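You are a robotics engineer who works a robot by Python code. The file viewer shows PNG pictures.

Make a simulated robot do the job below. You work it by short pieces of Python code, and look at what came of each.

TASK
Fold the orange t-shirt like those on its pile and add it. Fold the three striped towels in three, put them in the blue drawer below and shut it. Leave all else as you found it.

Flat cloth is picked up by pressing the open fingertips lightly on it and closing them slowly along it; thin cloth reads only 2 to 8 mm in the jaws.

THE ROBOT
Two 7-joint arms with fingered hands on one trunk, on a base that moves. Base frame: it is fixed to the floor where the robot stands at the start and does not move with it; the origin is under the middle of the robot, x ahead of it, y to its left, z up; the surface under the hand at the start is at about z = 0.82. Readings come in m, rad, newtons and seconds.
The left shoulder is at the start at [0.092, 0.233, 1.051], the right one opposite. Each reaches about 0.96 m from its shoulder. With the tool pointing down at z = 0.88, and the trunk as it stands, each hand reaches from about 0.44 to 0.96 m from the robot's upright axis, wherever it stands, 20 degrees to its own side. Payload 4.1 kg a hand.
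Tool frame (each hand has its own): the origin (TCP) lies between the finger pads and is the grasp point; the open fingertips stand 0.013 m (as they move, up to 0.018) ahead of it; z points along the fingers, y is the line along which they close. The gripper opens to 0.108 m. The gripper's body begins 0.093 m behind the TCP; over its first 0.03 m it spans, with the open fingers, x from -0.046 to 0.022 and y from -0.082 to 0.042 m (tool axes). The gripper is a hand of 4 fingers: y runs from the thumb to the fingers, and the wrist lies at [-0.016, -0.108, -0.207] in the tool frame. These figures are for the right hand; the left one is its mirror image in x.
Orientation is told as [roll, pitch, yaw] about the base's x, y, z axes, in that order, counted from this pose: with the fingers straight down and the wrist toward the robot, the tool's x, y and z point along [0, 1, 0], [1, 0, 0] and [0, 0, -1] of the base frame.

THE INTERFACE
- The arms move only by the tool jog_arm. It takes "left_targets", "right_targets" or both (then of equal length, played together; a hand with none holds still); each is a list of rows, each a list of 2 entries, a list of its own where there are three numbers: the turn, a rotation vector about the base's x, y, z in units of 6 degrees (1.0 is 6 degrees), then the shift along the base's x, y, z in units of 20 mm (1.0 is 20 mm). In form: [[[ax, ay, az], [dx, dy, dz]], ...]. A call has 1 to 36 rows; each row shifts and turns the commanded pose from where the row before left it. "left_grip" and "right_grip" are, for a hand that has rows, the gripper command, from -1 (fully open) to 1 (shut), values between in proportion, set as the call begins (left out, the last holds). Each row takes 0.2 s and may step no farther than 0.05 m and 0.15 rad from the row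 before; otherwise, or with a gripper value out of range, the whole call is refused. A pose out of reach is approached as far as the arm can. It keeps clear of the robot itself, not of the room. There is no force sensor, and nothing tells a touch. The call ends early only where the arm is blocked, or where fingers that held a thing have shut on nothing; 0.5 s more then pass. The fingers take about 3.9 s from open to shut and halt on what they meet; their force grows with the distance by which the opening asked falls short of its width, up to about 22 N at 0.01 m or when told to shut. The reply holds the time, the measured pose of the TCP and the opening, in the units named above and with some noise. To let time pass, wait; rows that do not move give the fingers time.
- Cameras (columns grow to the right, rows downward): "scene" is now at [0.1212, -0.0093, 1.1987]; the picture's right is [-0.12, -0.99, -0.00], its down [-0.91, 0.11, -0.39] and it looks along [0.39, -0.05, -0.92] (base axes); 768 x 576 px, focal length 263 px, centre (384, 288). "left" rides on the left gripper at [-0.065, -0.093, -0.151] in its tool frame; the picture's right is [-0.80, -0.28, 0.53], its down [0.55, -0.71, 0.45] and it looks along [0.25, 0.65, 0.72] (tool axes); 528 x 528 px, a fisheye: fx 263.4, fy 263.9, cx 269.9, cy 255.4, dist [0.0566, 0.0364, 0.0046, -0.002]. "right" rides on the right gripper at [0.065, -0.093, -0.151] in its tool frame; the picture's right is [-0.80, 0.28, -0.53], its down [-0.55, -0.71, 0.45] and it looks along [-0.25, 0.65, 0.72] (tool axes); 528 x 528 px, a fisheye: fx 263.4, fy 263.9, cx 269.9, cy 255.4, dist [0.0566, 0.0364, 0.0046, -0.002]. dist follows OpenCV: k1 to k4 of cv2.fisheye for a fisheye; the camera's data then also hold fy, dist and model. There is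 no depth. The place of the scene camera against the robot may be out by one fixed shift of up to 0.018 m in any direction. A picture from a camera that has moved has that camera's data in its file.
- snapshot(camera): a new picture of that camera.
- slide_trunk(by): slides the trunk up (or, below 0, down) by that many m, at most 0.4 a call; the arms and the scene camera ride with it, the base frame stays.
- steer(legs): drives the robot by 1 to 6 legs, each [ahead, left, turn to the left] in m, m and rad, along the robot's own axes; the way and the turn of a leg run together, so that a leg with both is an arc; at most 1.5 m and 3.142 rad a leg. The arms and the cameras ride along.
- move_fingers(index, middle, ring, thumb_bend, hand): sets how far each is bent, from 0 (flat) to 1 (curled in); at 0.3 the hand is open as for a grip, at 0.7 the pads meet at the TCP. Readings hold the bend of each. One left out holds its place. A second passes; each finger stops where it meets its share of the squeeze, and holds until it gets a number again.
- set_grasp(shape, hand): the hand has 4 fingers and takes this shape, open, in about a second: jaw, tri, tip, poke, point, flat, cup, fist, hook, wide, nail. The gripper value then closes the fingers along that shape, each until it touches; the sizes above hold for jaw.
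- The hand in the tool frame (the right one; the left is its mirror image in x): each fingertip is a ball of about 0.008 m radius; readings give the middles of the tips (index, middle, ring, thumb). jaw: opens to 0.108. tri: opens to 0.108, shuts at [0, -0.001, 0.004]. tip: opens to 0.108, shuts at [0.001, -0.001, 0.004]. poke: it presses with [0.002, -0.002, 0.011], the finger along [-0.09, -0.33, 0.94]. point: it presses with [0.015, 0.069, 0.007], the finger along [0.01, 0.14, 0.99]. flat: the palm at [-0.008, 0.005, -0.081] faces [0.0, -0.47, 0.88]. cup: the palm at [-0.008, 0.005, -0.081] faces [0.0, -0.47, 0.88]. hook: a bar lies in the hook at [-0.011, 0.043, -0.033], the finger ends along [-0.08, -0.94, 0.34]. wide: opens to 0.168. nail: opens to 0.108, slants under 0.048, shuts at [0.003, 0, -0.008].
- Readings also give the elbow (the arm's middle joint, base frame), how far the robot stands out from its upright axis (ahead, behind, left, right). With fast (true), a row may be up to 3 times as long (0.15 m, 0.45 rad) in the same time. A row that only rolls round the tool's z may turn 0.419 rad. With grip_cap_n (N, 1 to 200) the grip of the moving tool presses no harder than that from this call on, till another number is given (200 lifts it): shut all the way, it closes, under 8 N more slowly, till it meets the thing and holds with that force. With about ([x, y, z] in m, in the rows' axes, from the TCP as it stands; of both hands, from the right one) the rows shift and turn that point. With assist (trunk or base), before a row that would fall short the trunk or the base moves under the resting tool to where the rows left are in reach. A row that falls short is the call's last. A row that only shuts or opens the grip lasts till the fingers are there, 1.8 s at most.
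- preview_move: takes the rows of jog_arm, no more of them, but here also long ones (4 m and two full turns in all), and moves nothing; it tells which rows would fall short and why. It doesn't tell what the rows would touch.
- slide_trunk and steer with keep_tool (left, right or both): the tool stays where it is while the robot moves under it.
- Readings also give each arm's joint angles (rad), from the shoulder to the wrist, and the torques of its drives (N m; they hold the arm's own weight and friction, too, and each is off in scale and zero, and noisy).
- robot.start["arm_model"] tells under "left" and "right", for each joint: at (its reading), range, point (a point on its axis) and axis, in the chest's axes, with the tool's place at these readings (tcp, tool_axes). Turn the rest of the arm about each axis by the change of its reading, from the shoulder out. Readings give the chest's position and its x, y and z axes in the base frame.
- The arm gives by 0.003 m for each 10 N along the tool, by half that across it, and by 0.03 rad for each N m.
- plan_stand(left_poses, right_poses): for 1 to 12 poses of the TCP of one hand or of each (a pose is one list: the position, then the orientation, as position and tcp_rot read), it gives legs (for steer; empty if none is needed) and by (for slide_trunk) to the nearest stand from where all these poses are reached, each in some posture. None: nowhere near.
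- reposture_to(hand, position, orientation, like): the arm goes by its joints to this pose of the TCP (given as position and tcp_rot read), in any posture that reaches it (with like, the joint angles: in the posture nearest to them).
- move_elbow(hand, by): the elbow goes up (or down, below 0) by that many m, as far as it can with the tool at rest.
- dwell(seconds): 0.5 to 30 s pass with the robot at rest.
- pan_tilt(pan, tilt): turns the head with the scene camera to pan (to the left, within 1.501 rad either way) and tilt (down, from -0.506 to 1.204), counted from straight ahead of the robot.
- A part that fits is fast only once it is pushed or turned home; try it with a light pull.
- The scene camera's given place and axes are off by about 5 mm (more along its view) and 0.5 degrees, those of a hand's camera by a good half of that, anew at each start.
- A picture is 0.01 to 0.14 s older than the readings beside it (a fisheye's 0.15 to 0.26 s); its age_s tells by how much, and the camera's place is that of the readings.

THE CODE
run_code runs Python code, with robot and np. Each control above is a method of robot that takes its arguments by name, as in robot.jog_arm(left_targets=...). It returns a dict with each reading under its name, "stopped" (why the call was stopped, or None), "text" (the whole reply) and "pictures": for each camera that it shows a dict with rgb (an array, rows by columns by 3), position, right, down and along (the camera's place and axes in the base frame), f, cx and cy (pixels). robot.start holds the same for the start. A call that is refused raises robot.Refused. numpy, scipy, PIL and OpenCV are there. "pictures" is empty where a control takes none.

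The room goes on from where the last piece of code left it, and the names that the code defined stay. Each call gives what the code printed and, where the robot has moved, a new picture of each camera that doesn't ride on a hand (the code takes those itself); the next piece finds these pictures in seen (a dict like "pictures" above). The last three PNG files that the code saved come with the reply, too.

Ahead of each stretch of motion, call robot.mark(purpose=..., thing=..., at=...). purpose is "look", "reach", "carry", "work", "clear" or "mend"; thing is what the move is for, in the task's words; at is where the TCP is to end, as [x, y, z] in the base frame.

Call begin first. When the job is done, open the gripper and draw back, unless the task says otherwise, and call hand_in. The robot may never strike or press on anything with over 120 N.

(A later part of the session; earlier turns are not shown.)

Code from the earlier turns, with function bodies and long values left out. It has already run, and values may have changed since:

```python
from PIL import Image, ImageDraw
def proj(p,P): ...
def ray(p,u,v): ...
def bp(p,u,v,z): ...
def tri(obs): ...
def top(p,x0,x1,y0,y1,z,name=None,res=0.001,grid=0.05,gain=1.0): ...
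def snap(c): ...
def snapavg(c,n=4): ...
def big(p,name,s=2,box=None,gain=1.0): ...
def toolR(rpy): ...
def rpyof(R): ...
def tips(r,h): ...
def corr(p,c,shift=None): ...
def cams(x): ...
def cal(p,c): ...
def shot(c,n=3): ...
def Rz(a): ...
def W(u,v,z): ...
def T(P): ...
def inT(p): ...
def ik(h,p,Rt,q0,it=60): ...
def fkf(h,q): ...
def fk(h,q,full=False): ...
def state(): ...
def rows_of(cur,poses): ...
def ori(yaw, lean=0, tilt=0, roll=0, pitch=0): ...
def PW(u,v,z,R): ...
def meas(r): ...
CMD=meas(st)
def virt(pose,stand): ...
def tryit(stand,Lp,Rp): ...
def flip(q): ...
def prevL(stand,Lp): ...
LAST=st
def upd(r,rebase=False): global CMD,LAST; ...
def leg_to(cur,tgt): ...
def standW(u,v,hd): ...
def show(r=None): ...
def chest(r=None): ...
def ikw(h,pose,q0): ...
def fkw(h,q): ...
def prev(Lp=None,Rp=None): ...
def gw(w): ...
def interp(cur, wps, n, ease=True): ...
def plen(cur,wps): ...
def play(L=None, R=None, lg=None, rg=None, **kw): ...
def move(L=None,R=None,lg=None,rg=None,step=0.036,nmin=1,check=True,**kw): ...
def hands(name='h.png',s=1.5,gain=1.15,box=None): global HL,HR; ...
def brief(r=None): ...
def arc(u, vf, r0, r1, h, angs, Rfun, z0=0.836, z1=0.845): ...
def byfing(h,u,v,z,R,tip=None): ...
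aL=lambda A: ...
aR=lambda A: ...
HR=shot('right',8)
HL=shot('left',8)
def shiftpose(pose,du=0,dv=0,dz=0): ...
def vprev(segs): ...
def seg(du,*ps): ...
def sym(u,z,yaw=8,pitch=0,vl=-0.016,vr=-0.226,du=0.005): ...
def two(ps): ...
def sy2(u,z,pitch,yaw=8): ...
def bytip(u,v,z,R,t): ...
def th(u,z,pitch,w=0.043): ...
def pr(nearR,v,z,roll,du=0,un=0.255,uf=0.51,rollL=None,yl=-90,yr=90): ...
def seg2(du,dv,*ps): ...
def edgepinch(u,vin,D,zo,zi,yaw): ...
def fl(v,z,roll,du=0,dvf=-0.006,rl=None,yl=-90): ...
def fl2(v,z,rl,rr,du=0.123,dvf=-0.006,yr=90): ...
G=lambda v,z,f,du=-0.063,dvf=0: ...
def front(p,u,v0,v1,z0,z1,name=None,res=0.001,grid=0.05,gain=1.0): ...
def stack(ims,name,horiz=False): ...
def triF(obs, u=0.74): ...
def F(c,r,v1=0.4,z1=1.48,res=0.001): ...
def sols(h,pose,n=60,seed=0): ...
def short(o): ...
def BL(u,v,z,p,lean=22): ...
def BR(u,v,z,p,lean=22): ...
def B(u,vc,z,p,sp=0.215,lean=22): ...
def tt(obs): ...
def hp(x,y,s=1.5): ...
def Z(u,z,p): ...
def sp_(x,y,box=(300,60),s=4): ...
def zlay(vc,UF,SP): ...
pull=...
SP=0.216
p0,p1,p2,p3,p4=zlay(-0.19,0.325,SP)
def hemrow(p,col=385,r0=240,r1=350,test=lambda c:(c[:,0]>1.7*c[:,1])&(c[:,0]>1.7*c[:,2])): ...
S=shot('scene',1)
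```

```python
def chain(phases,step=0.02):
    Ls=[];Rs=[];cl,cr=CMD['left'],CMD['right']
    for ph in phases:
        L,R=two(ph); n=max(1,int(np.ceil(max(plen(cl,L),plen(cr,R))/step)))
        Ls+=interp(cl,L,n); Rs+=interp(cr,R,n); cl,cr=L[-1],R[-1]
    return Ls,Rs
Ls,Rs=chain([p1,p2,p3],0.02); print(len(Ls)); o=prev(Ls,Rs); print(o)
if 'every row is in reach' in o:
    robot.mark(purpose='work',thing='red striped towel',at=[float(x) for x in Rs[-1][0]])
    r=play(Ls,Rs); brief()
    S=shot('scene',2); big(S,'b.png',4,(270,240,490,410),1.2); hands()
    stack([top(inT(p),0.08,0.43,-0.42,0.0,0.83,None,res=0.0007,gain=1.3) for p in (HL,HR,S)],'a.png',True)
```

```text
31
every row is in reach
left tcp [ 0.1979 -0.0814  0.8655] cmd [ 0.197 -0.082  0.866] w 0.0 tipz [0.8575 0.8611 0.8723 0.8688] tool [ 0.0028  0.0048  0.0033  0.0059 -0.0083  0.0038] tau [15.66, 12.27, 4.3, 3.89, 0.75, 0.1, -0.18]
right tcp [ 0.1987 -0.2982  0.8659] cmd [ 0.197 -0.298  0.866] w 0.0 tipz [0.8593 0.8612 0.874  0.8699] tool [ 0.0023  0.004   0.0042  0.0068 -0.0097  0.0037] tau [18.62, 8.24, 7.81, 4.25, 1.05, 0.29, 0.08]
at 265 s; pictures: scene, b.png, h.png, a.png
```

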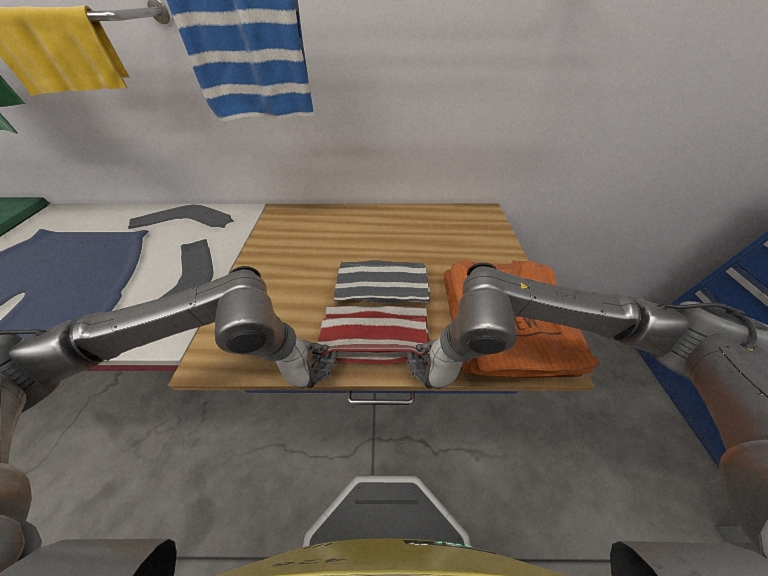

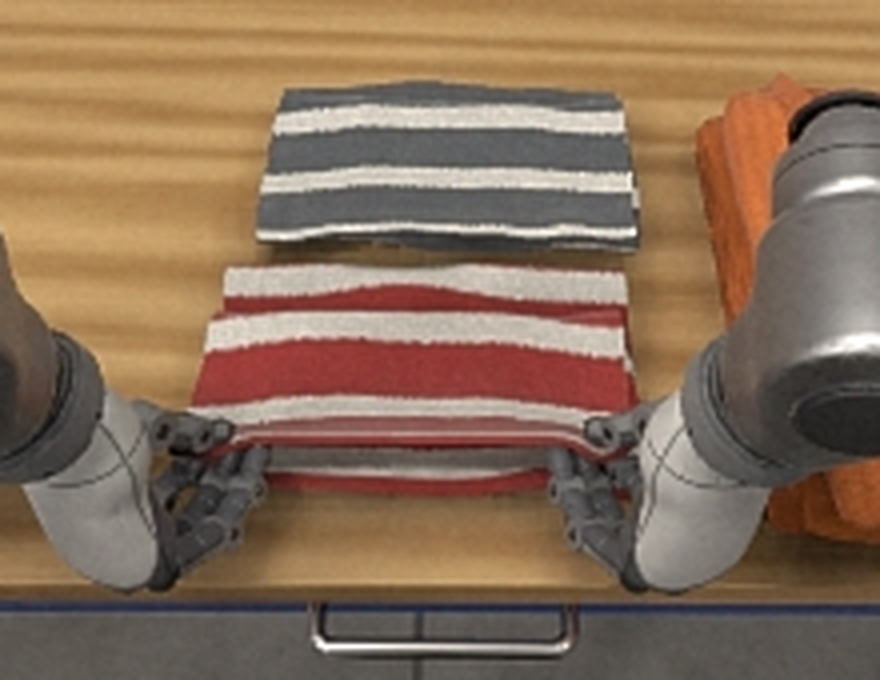

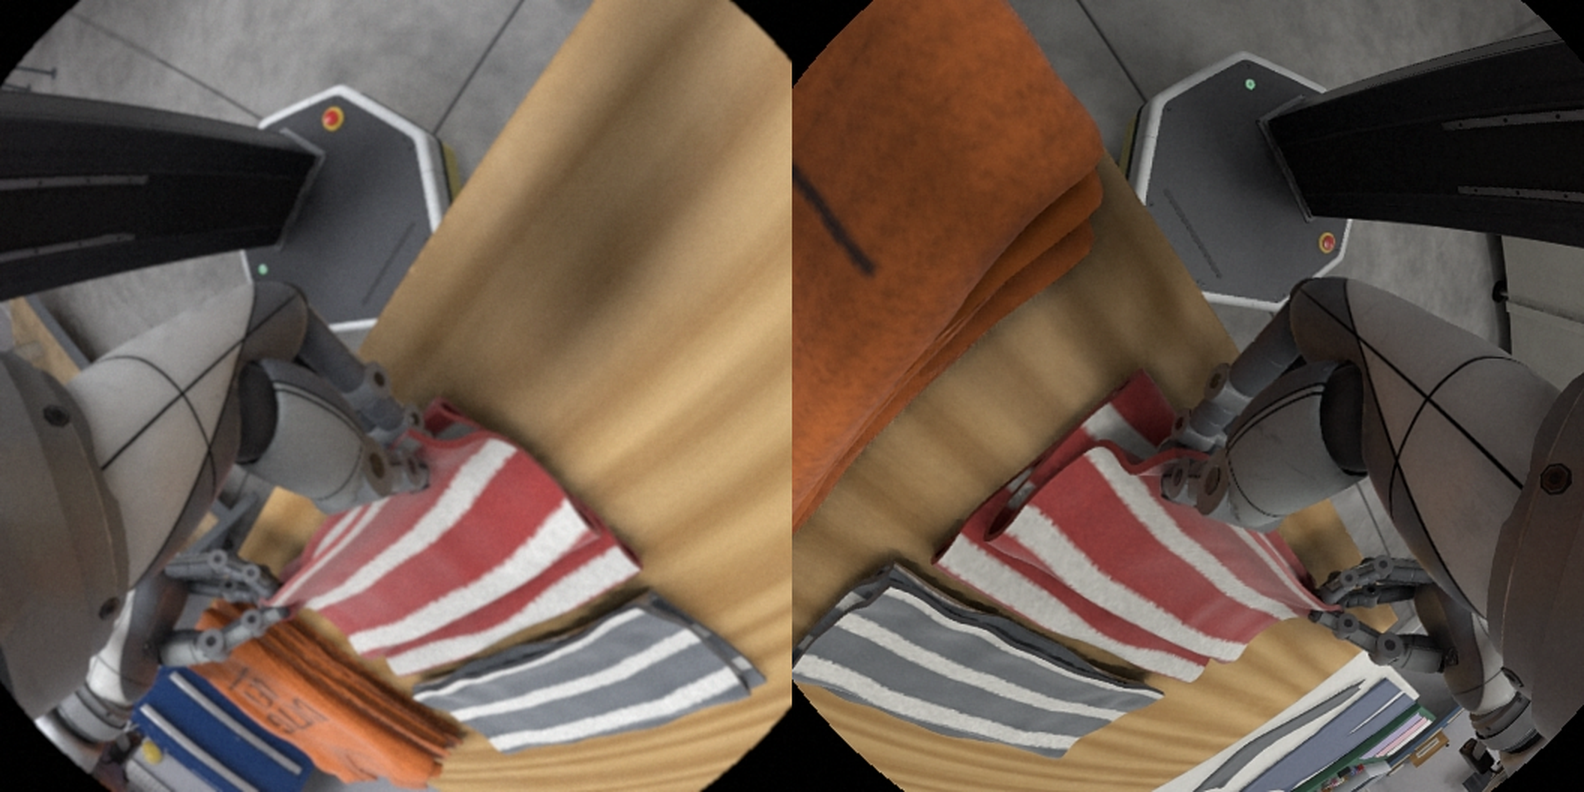

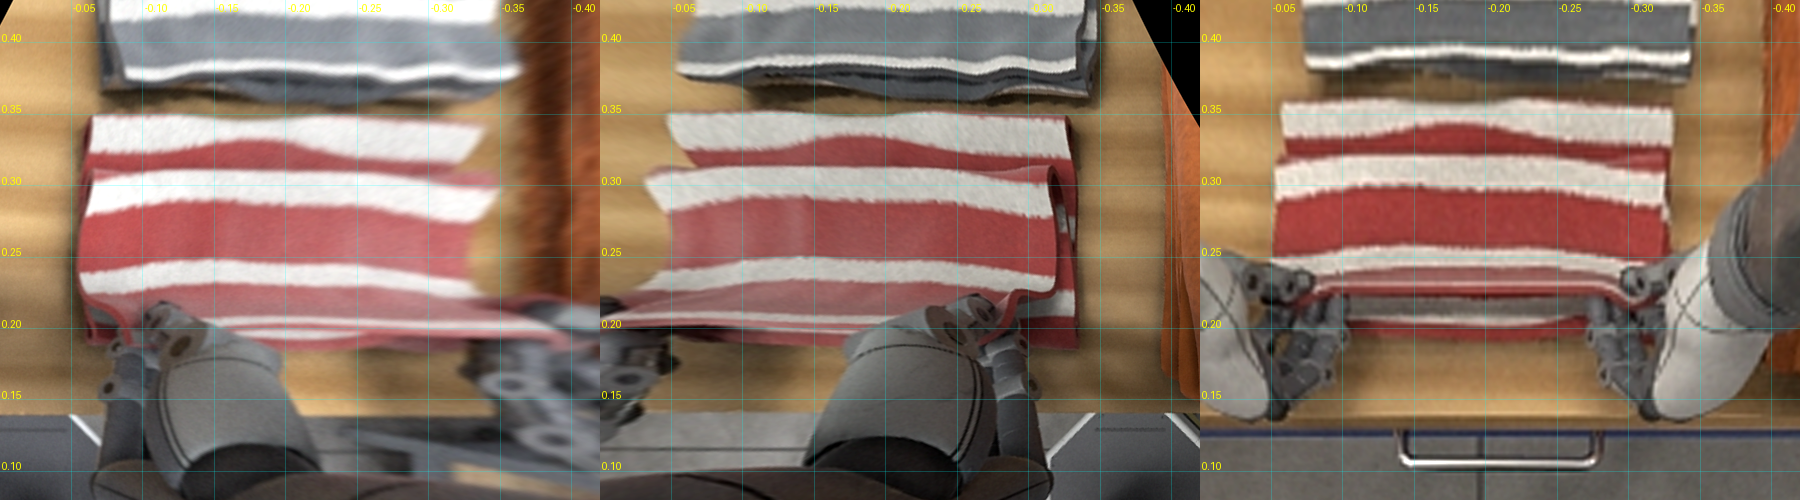

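```python
vc=-0.19
up=[Z(0.235,0.94,-47),Z(0.25,1.05,-50),Z(0.275,1.18,-54),Z(0.32,1.28,-56)]
robot.mark(purpose='mend',thing='red striped towel',at=[float(x) for x in up[-1][1][0]])
r=move(*two(up),step=0.026); brief()
S=shot('scene',1); big(S,'b.png',3,(250,60,520,350),1.2); hands()
```

```text
left tcp [ 0.3211 -0.0819  1.2799] cmd [ 0.32  -0.082  1.28 ] w 0.0 tipz [1.2728 1.2755 1.285  1.2847] tool [ 0.0028  0.0048  0.0033  0.0059 -0.0083  0.0038] tau [20.33, 9.43, 4.65, -0.34, 0.39, -0.36, -0.22]
right tcp [ 0.3217 -0.2986  1.2797] cmd [ 0.32  -0.298  1.28 ] w 0.0 tipz [1.2738 1.2749 1.2861 1.2854] tool [ 0.0023  0.004   0.0042  0.0068 -0.0097  0.0037] tau [23.41, 6.76, 8.48, -1.75, 0.46, 0.08, 0.13]
at 270 s; pictures: scene, b.png, h.png
```

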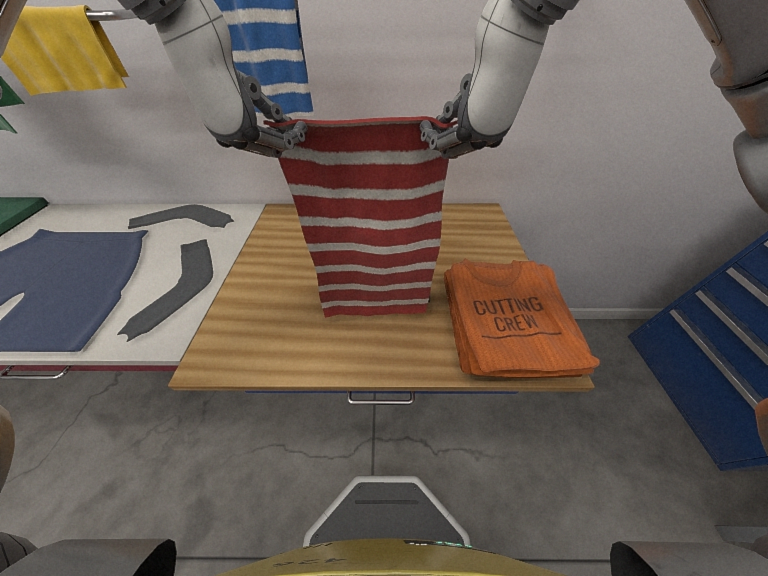

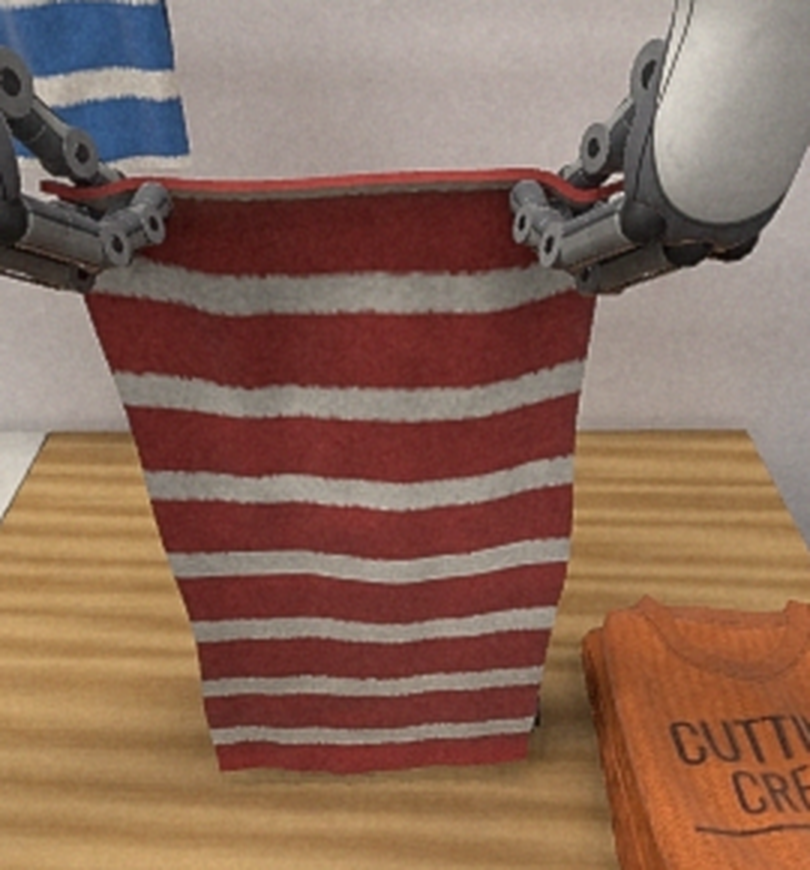

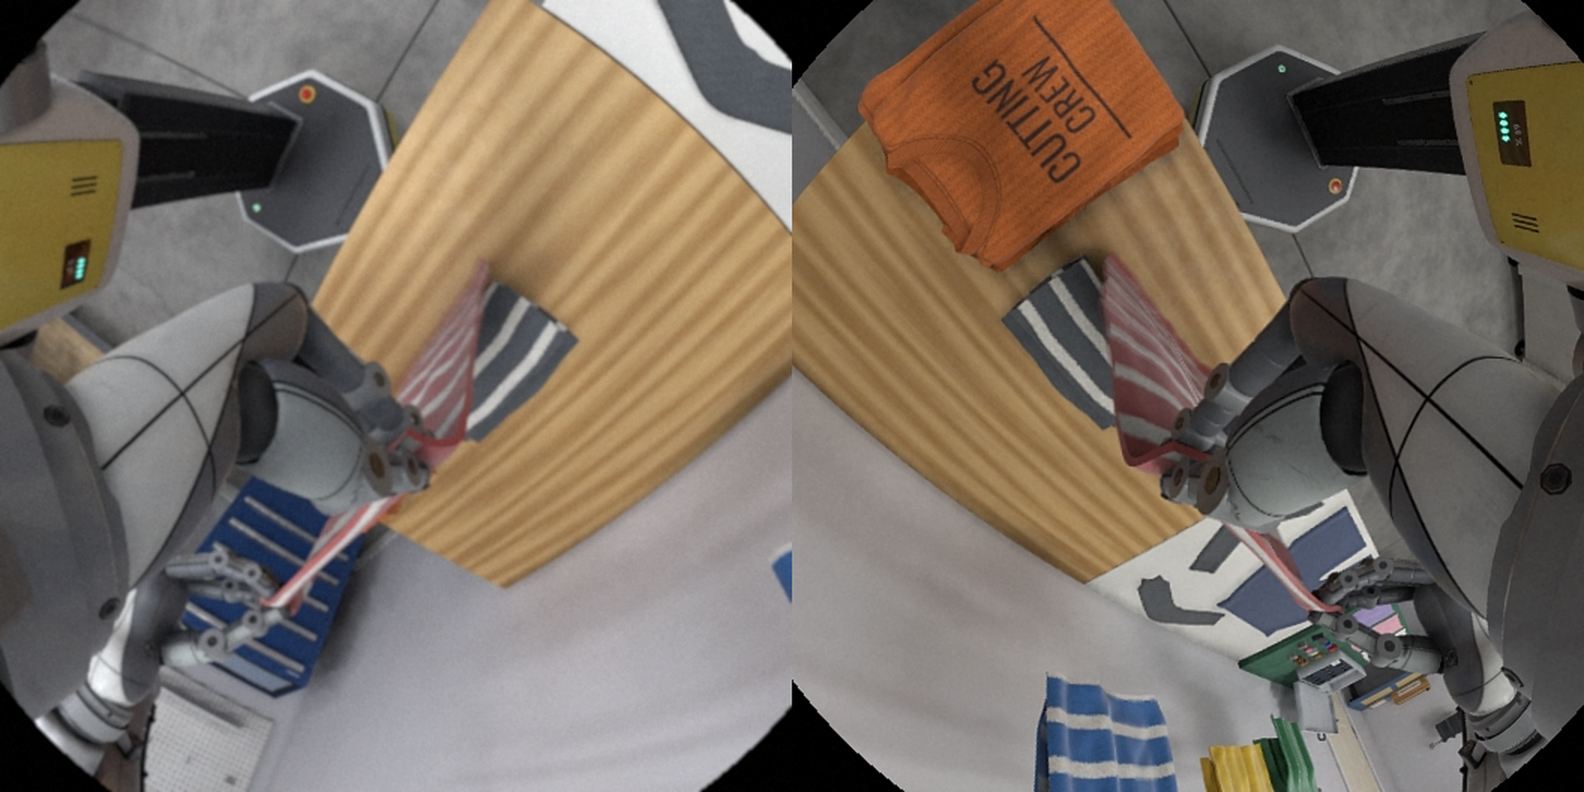

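```python
S=shot('scene',3); HL=shot('left'); HR=shot('right')
def crop(p,box,s,gain=1.2):
    im=Image.fromarray(np.clip(p['rgb'].astype(float)*gain,0,255).astype(np.uint8)).crop(box); return im.resize((int(im.width*s),int(im.height*s)),Image.LANCZOS)
stack([crop(HL,(280,160,360,260),6),crop(HR,(180,150,260,250),6,1.6),crop(S,(310,240,445,340),6)],'a.png',True)
```

```text
at 273 s; pictures: a.png
```

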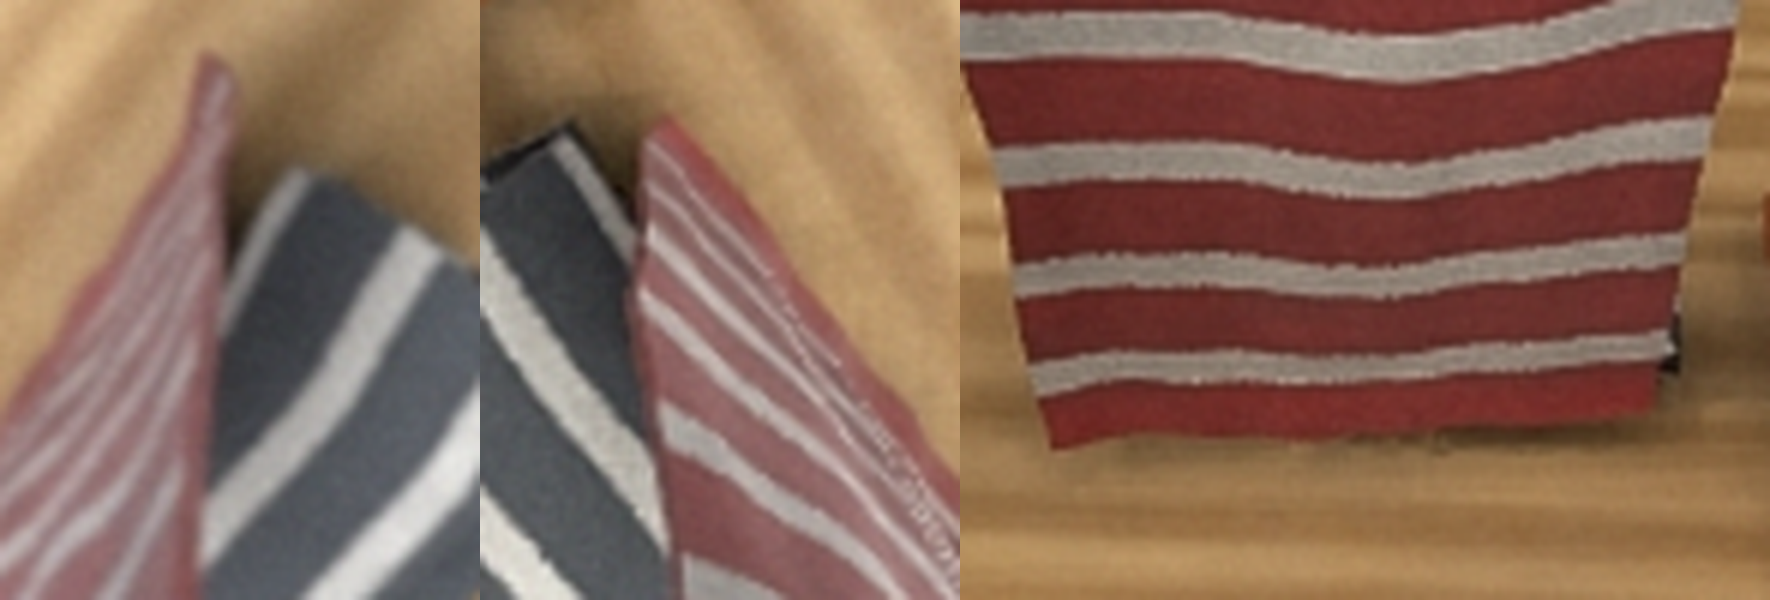

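```python
cl=lambda x,y:(HL,280+x/6-0.42,160+y/6-0.42); cr=lambda x,y:(HR,180+(x-480)/6-0.42,150+y/6-0.42); cs=lambda x,y:(S,310+(x-960)/6-0.42,240+y/6-0.42)
print('L corner',tt([cl(207,52),cs(1054,449)]))
print('R corner',tt([cr(668,118),cs(1653,408)]))
print('L stripe7',tt([cl(226,75),cs(1035,381)]))
print('R stripe7',tt([cr(648,143),cs(1667,344)]))
print('R stripe6',tt([cr(645,185),cs(1682,246)]))
```

```text
L corner (array([ 0.3123, -0.0628,  0.8543]), [[-0.0, 1.5], [-1.1, 0.7]])
R corner (array([ 0.3361, -0.3247,  0.8549]), [[0.0, 0.3], [0.2, 0.1]])
L stripe7 (array([ 0.3204, -0.0594,  0.8909]), [[-0.0, 1.9], [-1.3, 0.9]])
R stripe7 (array([ 0.3426, -0.3274,  0.891 ]), [[0.0, 0.4], [0.3, 0.2]])
R stripe6 (array([ 0.3439, -0.3269,  0.9502]), [[0.1, 1.0], [0.6, 0.4]])
at 273 s; pictures: none, as the robot has not moved
```

```python
td=[Z(0.330,1.256,-56),Z(0.325,1.243,-56)]
dr=[Z(0.29,1.238,-55),Z(0.25,1.228,-55),Z(0.232,1.21,-54)]
Ls,Rs=chain([td,dr],0.014)
robot.mark(purpose='work',thing='red striped towel',at=[float(x) for x in Rs[-1][0]])
r=play(Ls,Rs); brief()
S=shot('scene',1); big(S,'b.png',3,(250,100,520,390),1.2); hands()
```

```text
left tcp [ 0.2327 -0.0813  1.2092] cmd [ 0.232 -0.082  1.21 ] w 0.0 tipz [1.202  1.2048 1.2147 1.2137] tool [ 0.0028  0.0048  0.0033  0.0059 -0.0083  0.0038] tau [18.61, 9.17, 4.19, -1.57, 0.4, 0.09, -0.3]
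right tcp [ 0.2336 -0.2987  1.2095] cmd [ 0.232 -0.298  1.21 ] w 0.0 tipz [1.2024 1.2047 1.2162 1.2149] tool [ 0.0033  0.0046  0.0042  0.0068 -0.0097  0.0037] tau [21.15, 6.34, 8.18, -2.47, 0.76, 0.34, 0.0]
at 277 s; pictures: scene, b.png, h.png
```

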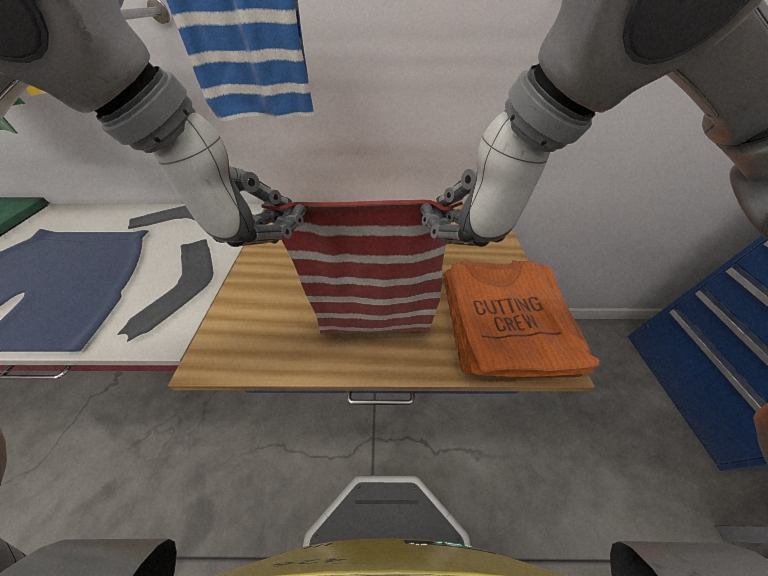

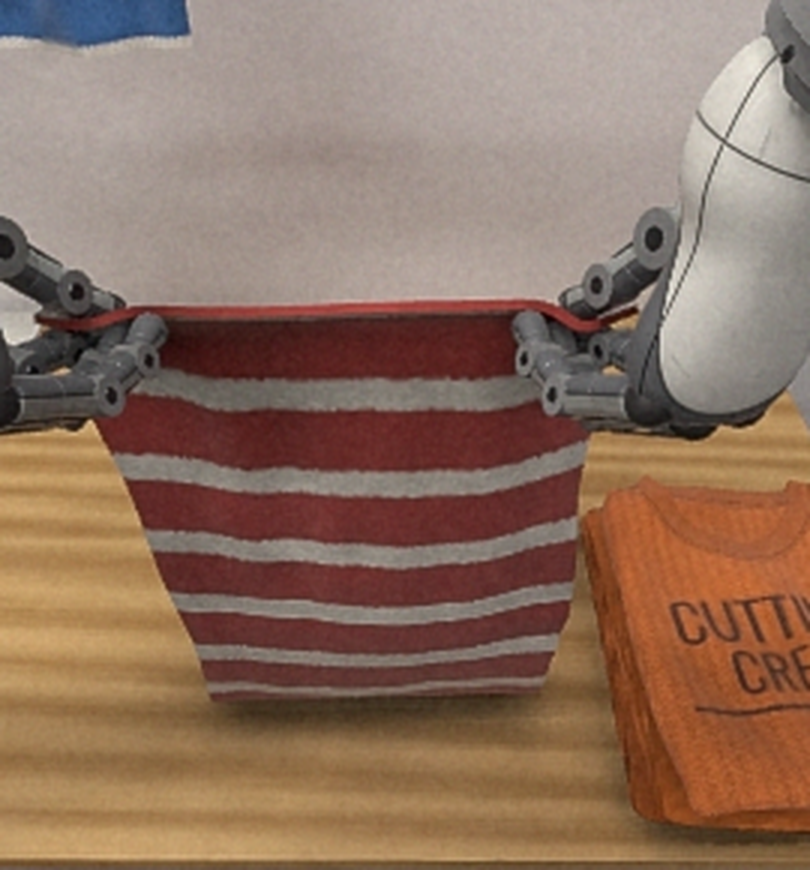

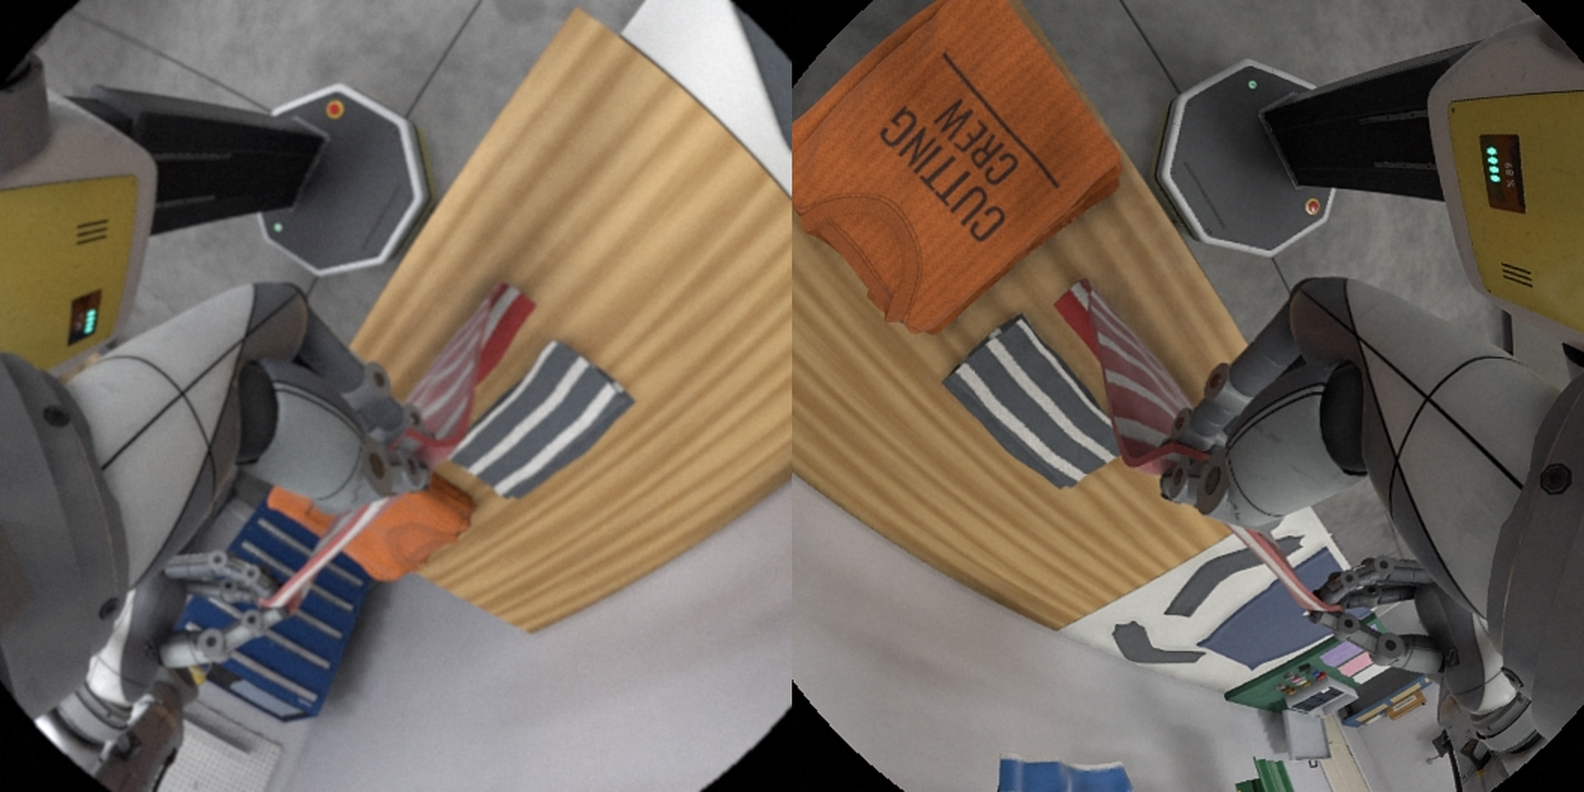

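```python
stack([top(inT(p),0.12,0.47,-0.42,0.0,0.823,None,res=0.0007,gain=1.3) for p in (HL,HR)],'a.png',True)
```

```text
at 277 s; pictures: a.png
```

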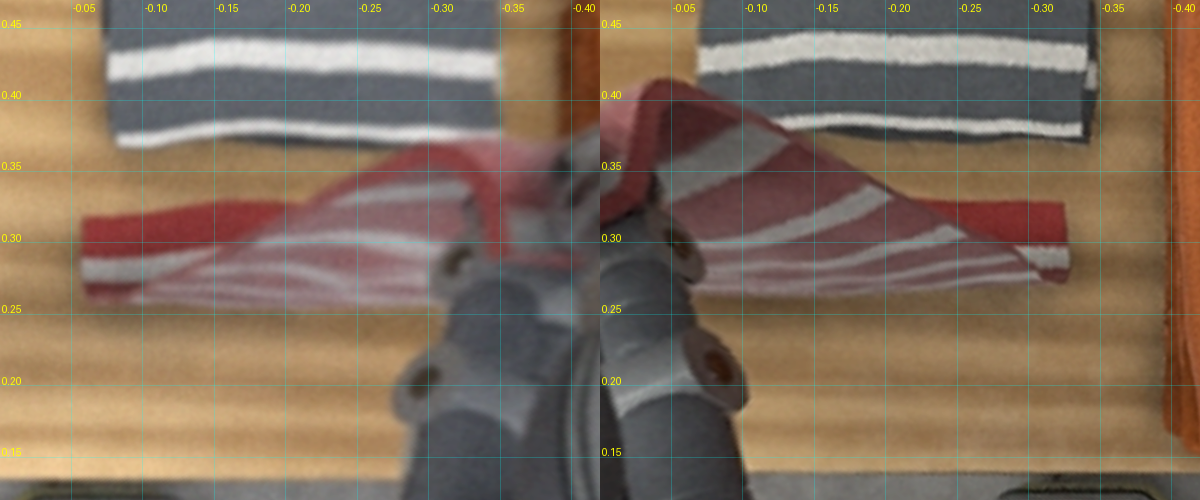

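```python
UF=0.325
q1=[Z(UF-0.160,1.121,-52)]
a=chain([q1],0.02); 
def chain2(phases,step=0.02):
    Ls=[];Rs=[];cl,cr=CMD['left'],CMD['right']
    for k,ph in enumerate(phases):
        L,R=two(ph); n=max(1,int(np.ceil(max(plen(cl,L),plen(cr,R))/step)))
        Ls+=interp(cl,L,n); Rs+=interp(cr,R,n); cl,cr=L[-1],R[-1]
        if k<len(phases)-1: Ls.append(cl); Rs.append(cr)
    return Ls,Rs
Ls,Rs=chain2([q1,p2,p3],0.02); print(len(Ls)); o=prev(Ls,Rs); print(o)
if 'every row is in reach' in o:
    robot.mark(purpose='work',thing='red striped towel',at=[float(x) for x in Rs[-1][0]])
    r=play(Ls,Rs); brief()
    S=shot('scene',2); big(S,'b.png',4,(270,240,490,410),1.2); hands()
    stack([top(inT(p),0.08,0.43,-0.42,0.0,0.83,None,res=0.0007,gain=1.3) for p in (HL,HR,S)],'a.png',True)
```

```text
28
every row is in reach
left tcp [ 0.1968 -0.0813  0.8652] cmd [ 0.197 -0.082  0.866] w 0.0 tipz [0.8572 0.8609 0.872  0.8685] tool [ 0.0028  0.0048  0.0033  0.0059 -0.0083  0.0038] tau [15.55, 12.15, 3.73, 3.04, 0.81, -0.06, -0.26]
right tcp [ 0.1977 -0.2982  0.8649] cmd [ 0.197 -0.298  0.866] w 0.0 tipz [0.8572 0.8602 0.873  0.8689] tool [ 0.0033  0.0046  0.0042  0.0068 -0.0097  0.0037] tau [19.0, 6.88, 7.89, 4.44, 0.95, 0.19, 0.06]
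at 284 s; pictures: scene, b.png, h.png, a.png
```

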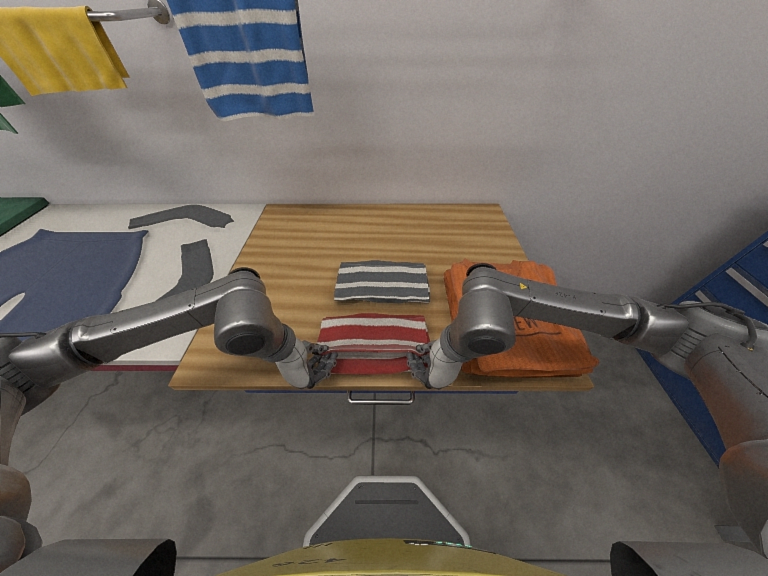

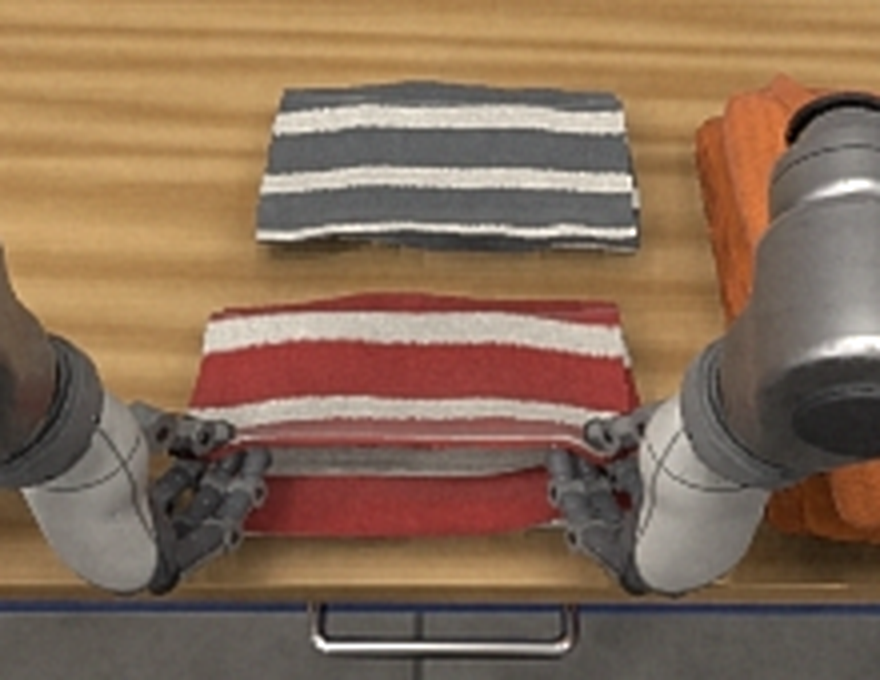

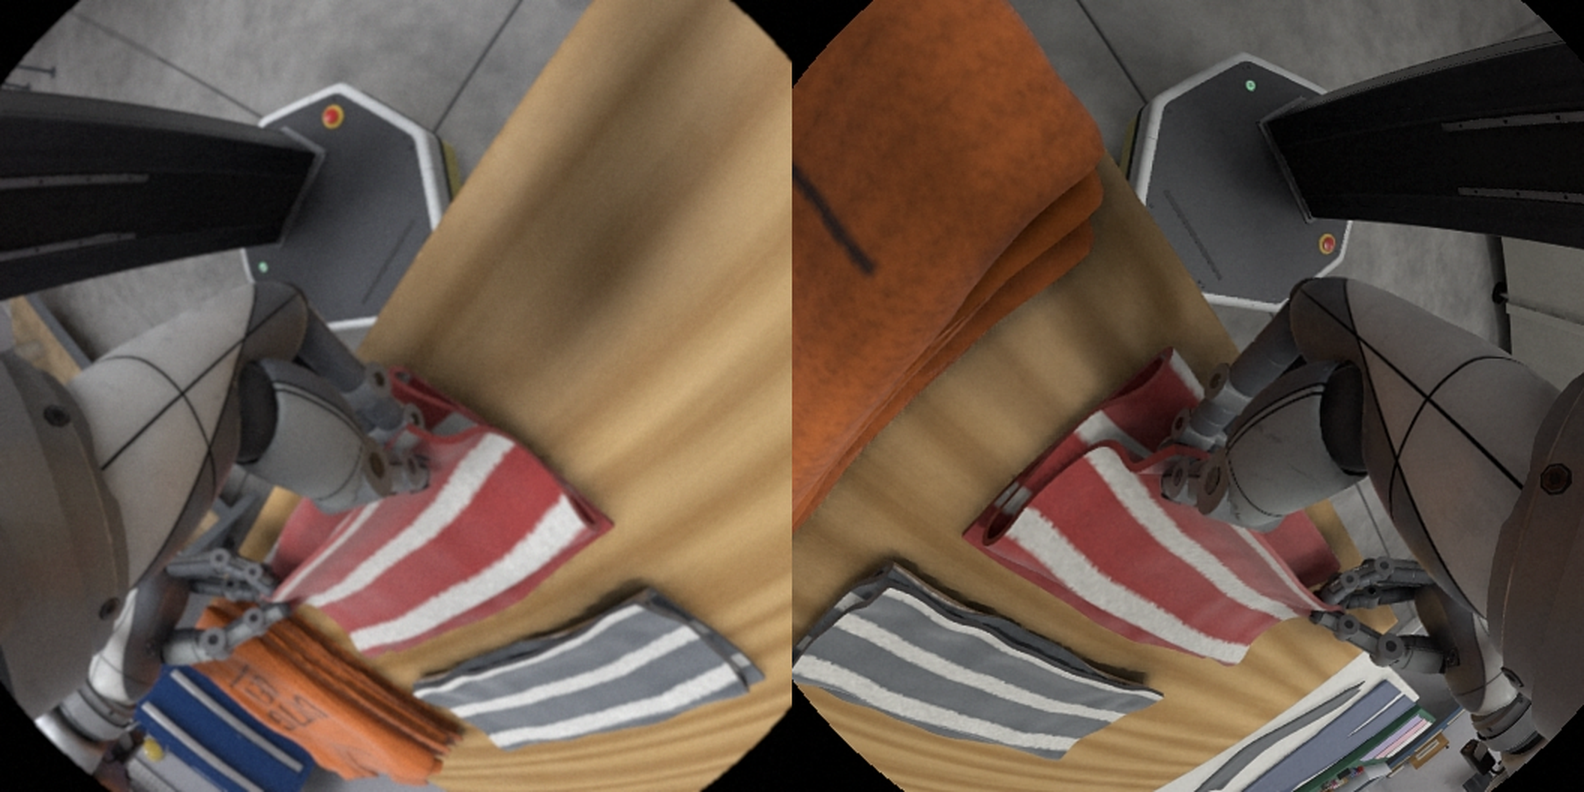

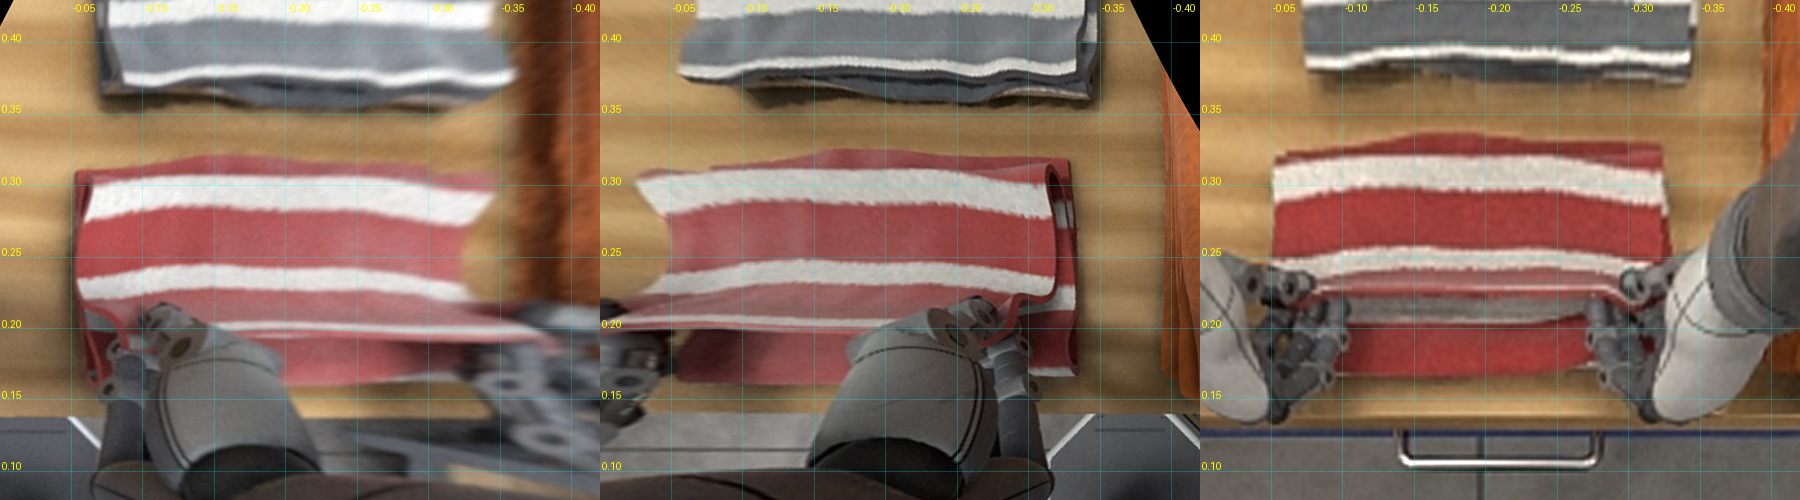

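```python
seq=[Z(0.178,0.858,-45),Z(0.178,0.860,-45),Z(0.177,0.862,-45),Z(0.175,0.863,-45),Z(0.166,0.864,-44),Z(0.152,0.866,-43),Z(0.138,0.872,-41),Z(0.132,0.89,-39),Z(0.14,0.92,-39)]
o=prev(*two([Z(0.178,0.857,-45)]+seq)); print(o)
if 'every row is in reach' in o:
    r=move(*two([Z(0.178,0.857,-45)]),step=0.008,nmin=2)
    robot.mark(purpose='clear',thing='red striped towel',at=[float(x) for x in seq[-1][1][0]])
    r=play(*two(seq),lg=gw(0.024),rg=gw(0.024)); brief()
    S=shot('scene',2); hands()
    stack([top(inT(p),0.08,0.43,-0.42,0.0,0.83,None,res=0.0007,gain=1.3) for p in (HL,HR,S)],'a.png',True)
```

```text
every row is in reach
left tcp [ 0.1401 -0.0819  0.9195] cmd [ 0.14  -0.082  0.92 ] w 0.025 tipz [0.9011 0.9067 0.9152 0.93  ] tool [ 0.0199  0.0041  0.0201  0.0047 -0.0201  0.0035] tau [14.23, 12.06, 3.55, 3.5, 0.85, -0.37, -0.21]
right tcp [ 0.1409 -0.2986  0.9191] cmd [ 0.14  -0.298  0.92 ] w 0.025 tipz [0.9016 0.9063 0.9158 0.9307] tool [ 0.0189  0.0039  0.0198  0.0048 -0.0214  0.0032] tau [17.09, 6.83, 7.58, 3.29, 1.01, -0.23, -0.05]
at 288 s; pictures: scene, h.png, a.png
```

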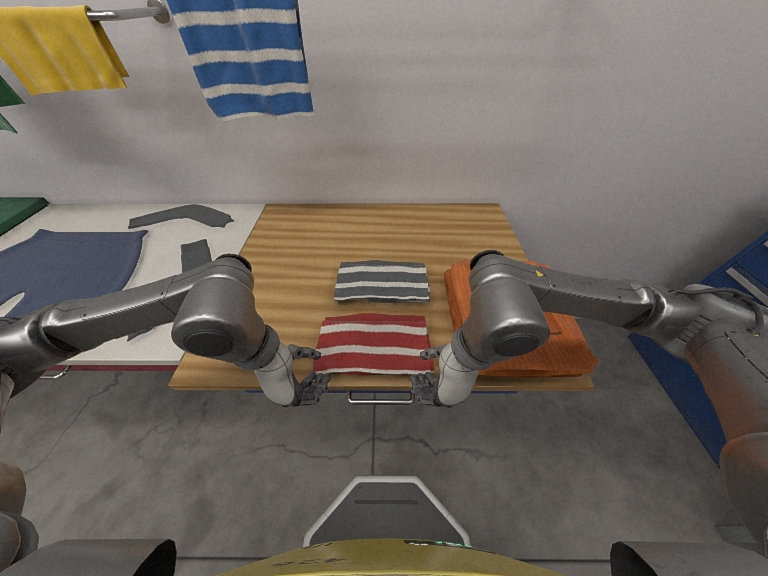

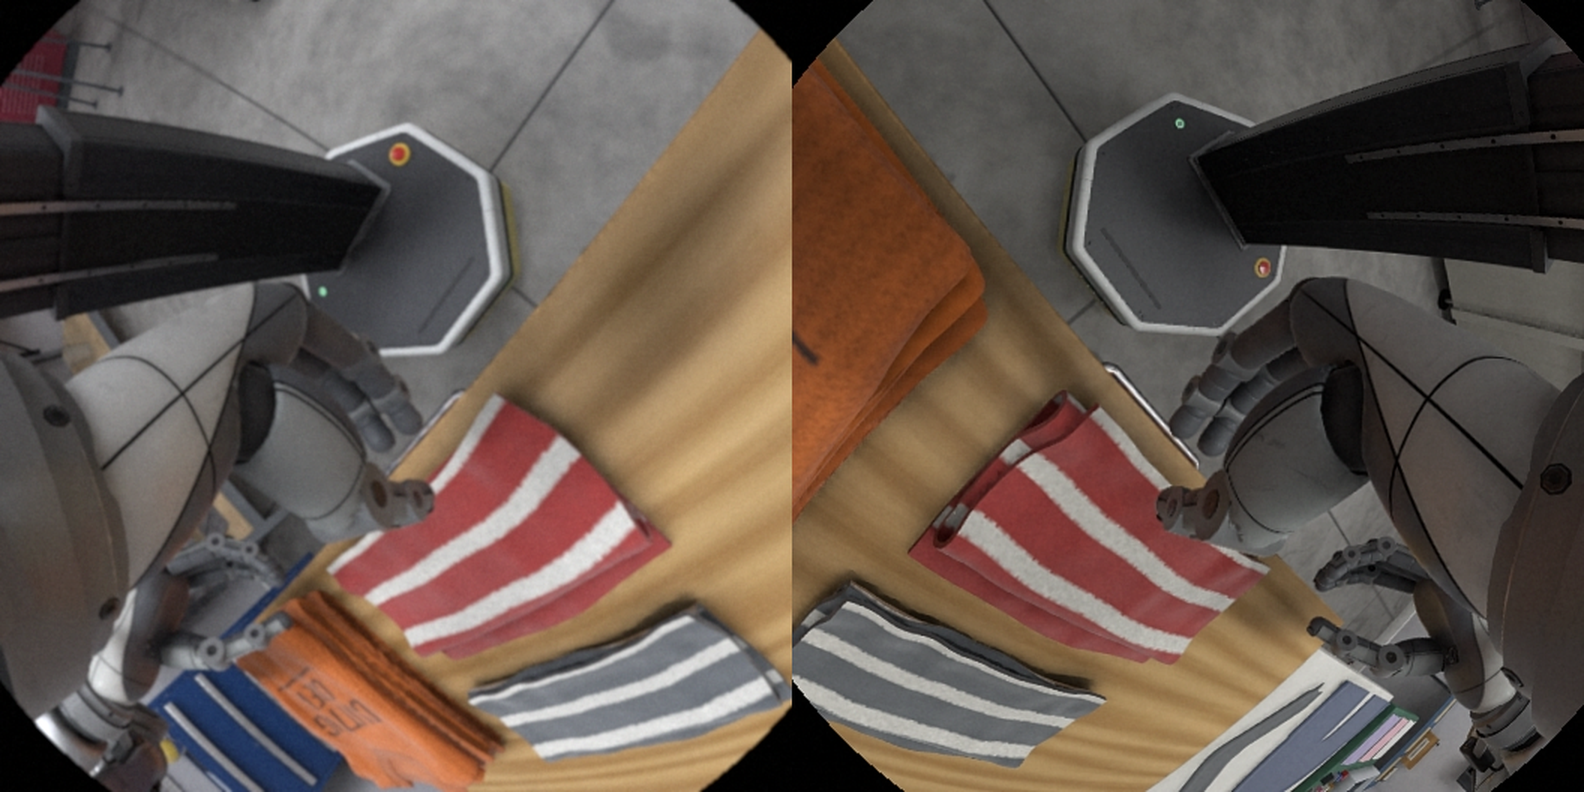

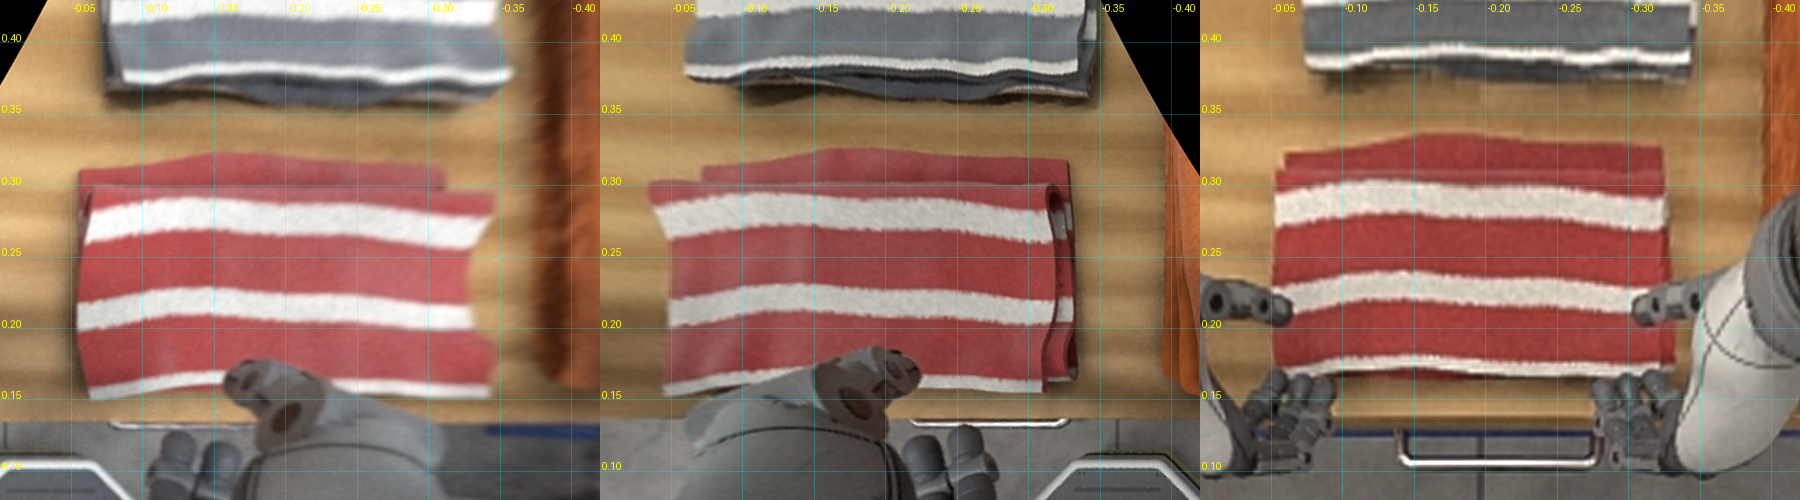

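```python
H8=(HL,HR,S)
vb=float(T([*LAST['robot x, y, heading'][:2],0])[1]); print(vb)
L,R=two([B(0.27,-0.205,0.98,-55,SP,24),B(0.42,vb,1.04,-75,SP,24),B(0.54,vb,1.085,-95,SP,24),B(0.62,vb,1.11,-118,SP,24),B(0.675,vb,1.125,-140,0.208,24)])
robot.mark(purpose='reach',thing='blue striped towel',at=[float(x) for x in W(0.675,-0.017,1.125)])
r=move(L,R,lg=gw(0.052),rg=gw(0.052),step=0.038)
leg=leg_to(np.array(LAST['robot x, y, heading']),standW(-0.23,0.088,0))
r=upd(robot.steer(legs=[leg]),rebase=True); show()
S=shot('scene',3); hands(); big(S,'a.png',4,(300,60,470,180),1.2)
```

```text
-0.22553448541761043
t 294.4 base [-0.229  0.088] -0.5 chest z 1.211
left tcp [0.6786 0.1823 1.1245] cmd [0.6786 0.1823 1.1245] rpy [-155.8   40.1   -0.5] w 0.0509 bend [0.51, 0.51, 0.51, 0.51]
   tips [[0.7091, 0.1886, 1.1085], [0.7039, 0.1722, 1.1022], [0.6967, 0.1571, 1.0938], [0.6538, 0.1784, 1.1474]] 
   q [0.876, 0.407, -0.358, 1.107, -2.875, 0.077, 0.061] tau [26.89, 10.14, 3.24, 6.97, 0.66, -1.57, -0.37]
right tcp [ 0.6783 -0.0273  1.1225] cmd [ 0.6783 -0.0273  1.1225] rpy [156.3  40.   -0. ] w 0.0509 bend [0.51, 0.51, 0.51, 0.51]
   tips [[0.7083, -0.0344, 1.1071], [0.7042, -0.0162, 1.1], [0.6968, -0.0022, 1.0921], [0.6535, -0.0232, 1.1467]] 
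   q [0.876, 0.415, -0.363, 1.096, -2.859, 0.063, 0.058] tau [29.76, 6.2, 5.7, 8.69, 0.78, -0.89, -0.1]
at 294 s; pictures: scene, h.png, a.png
```

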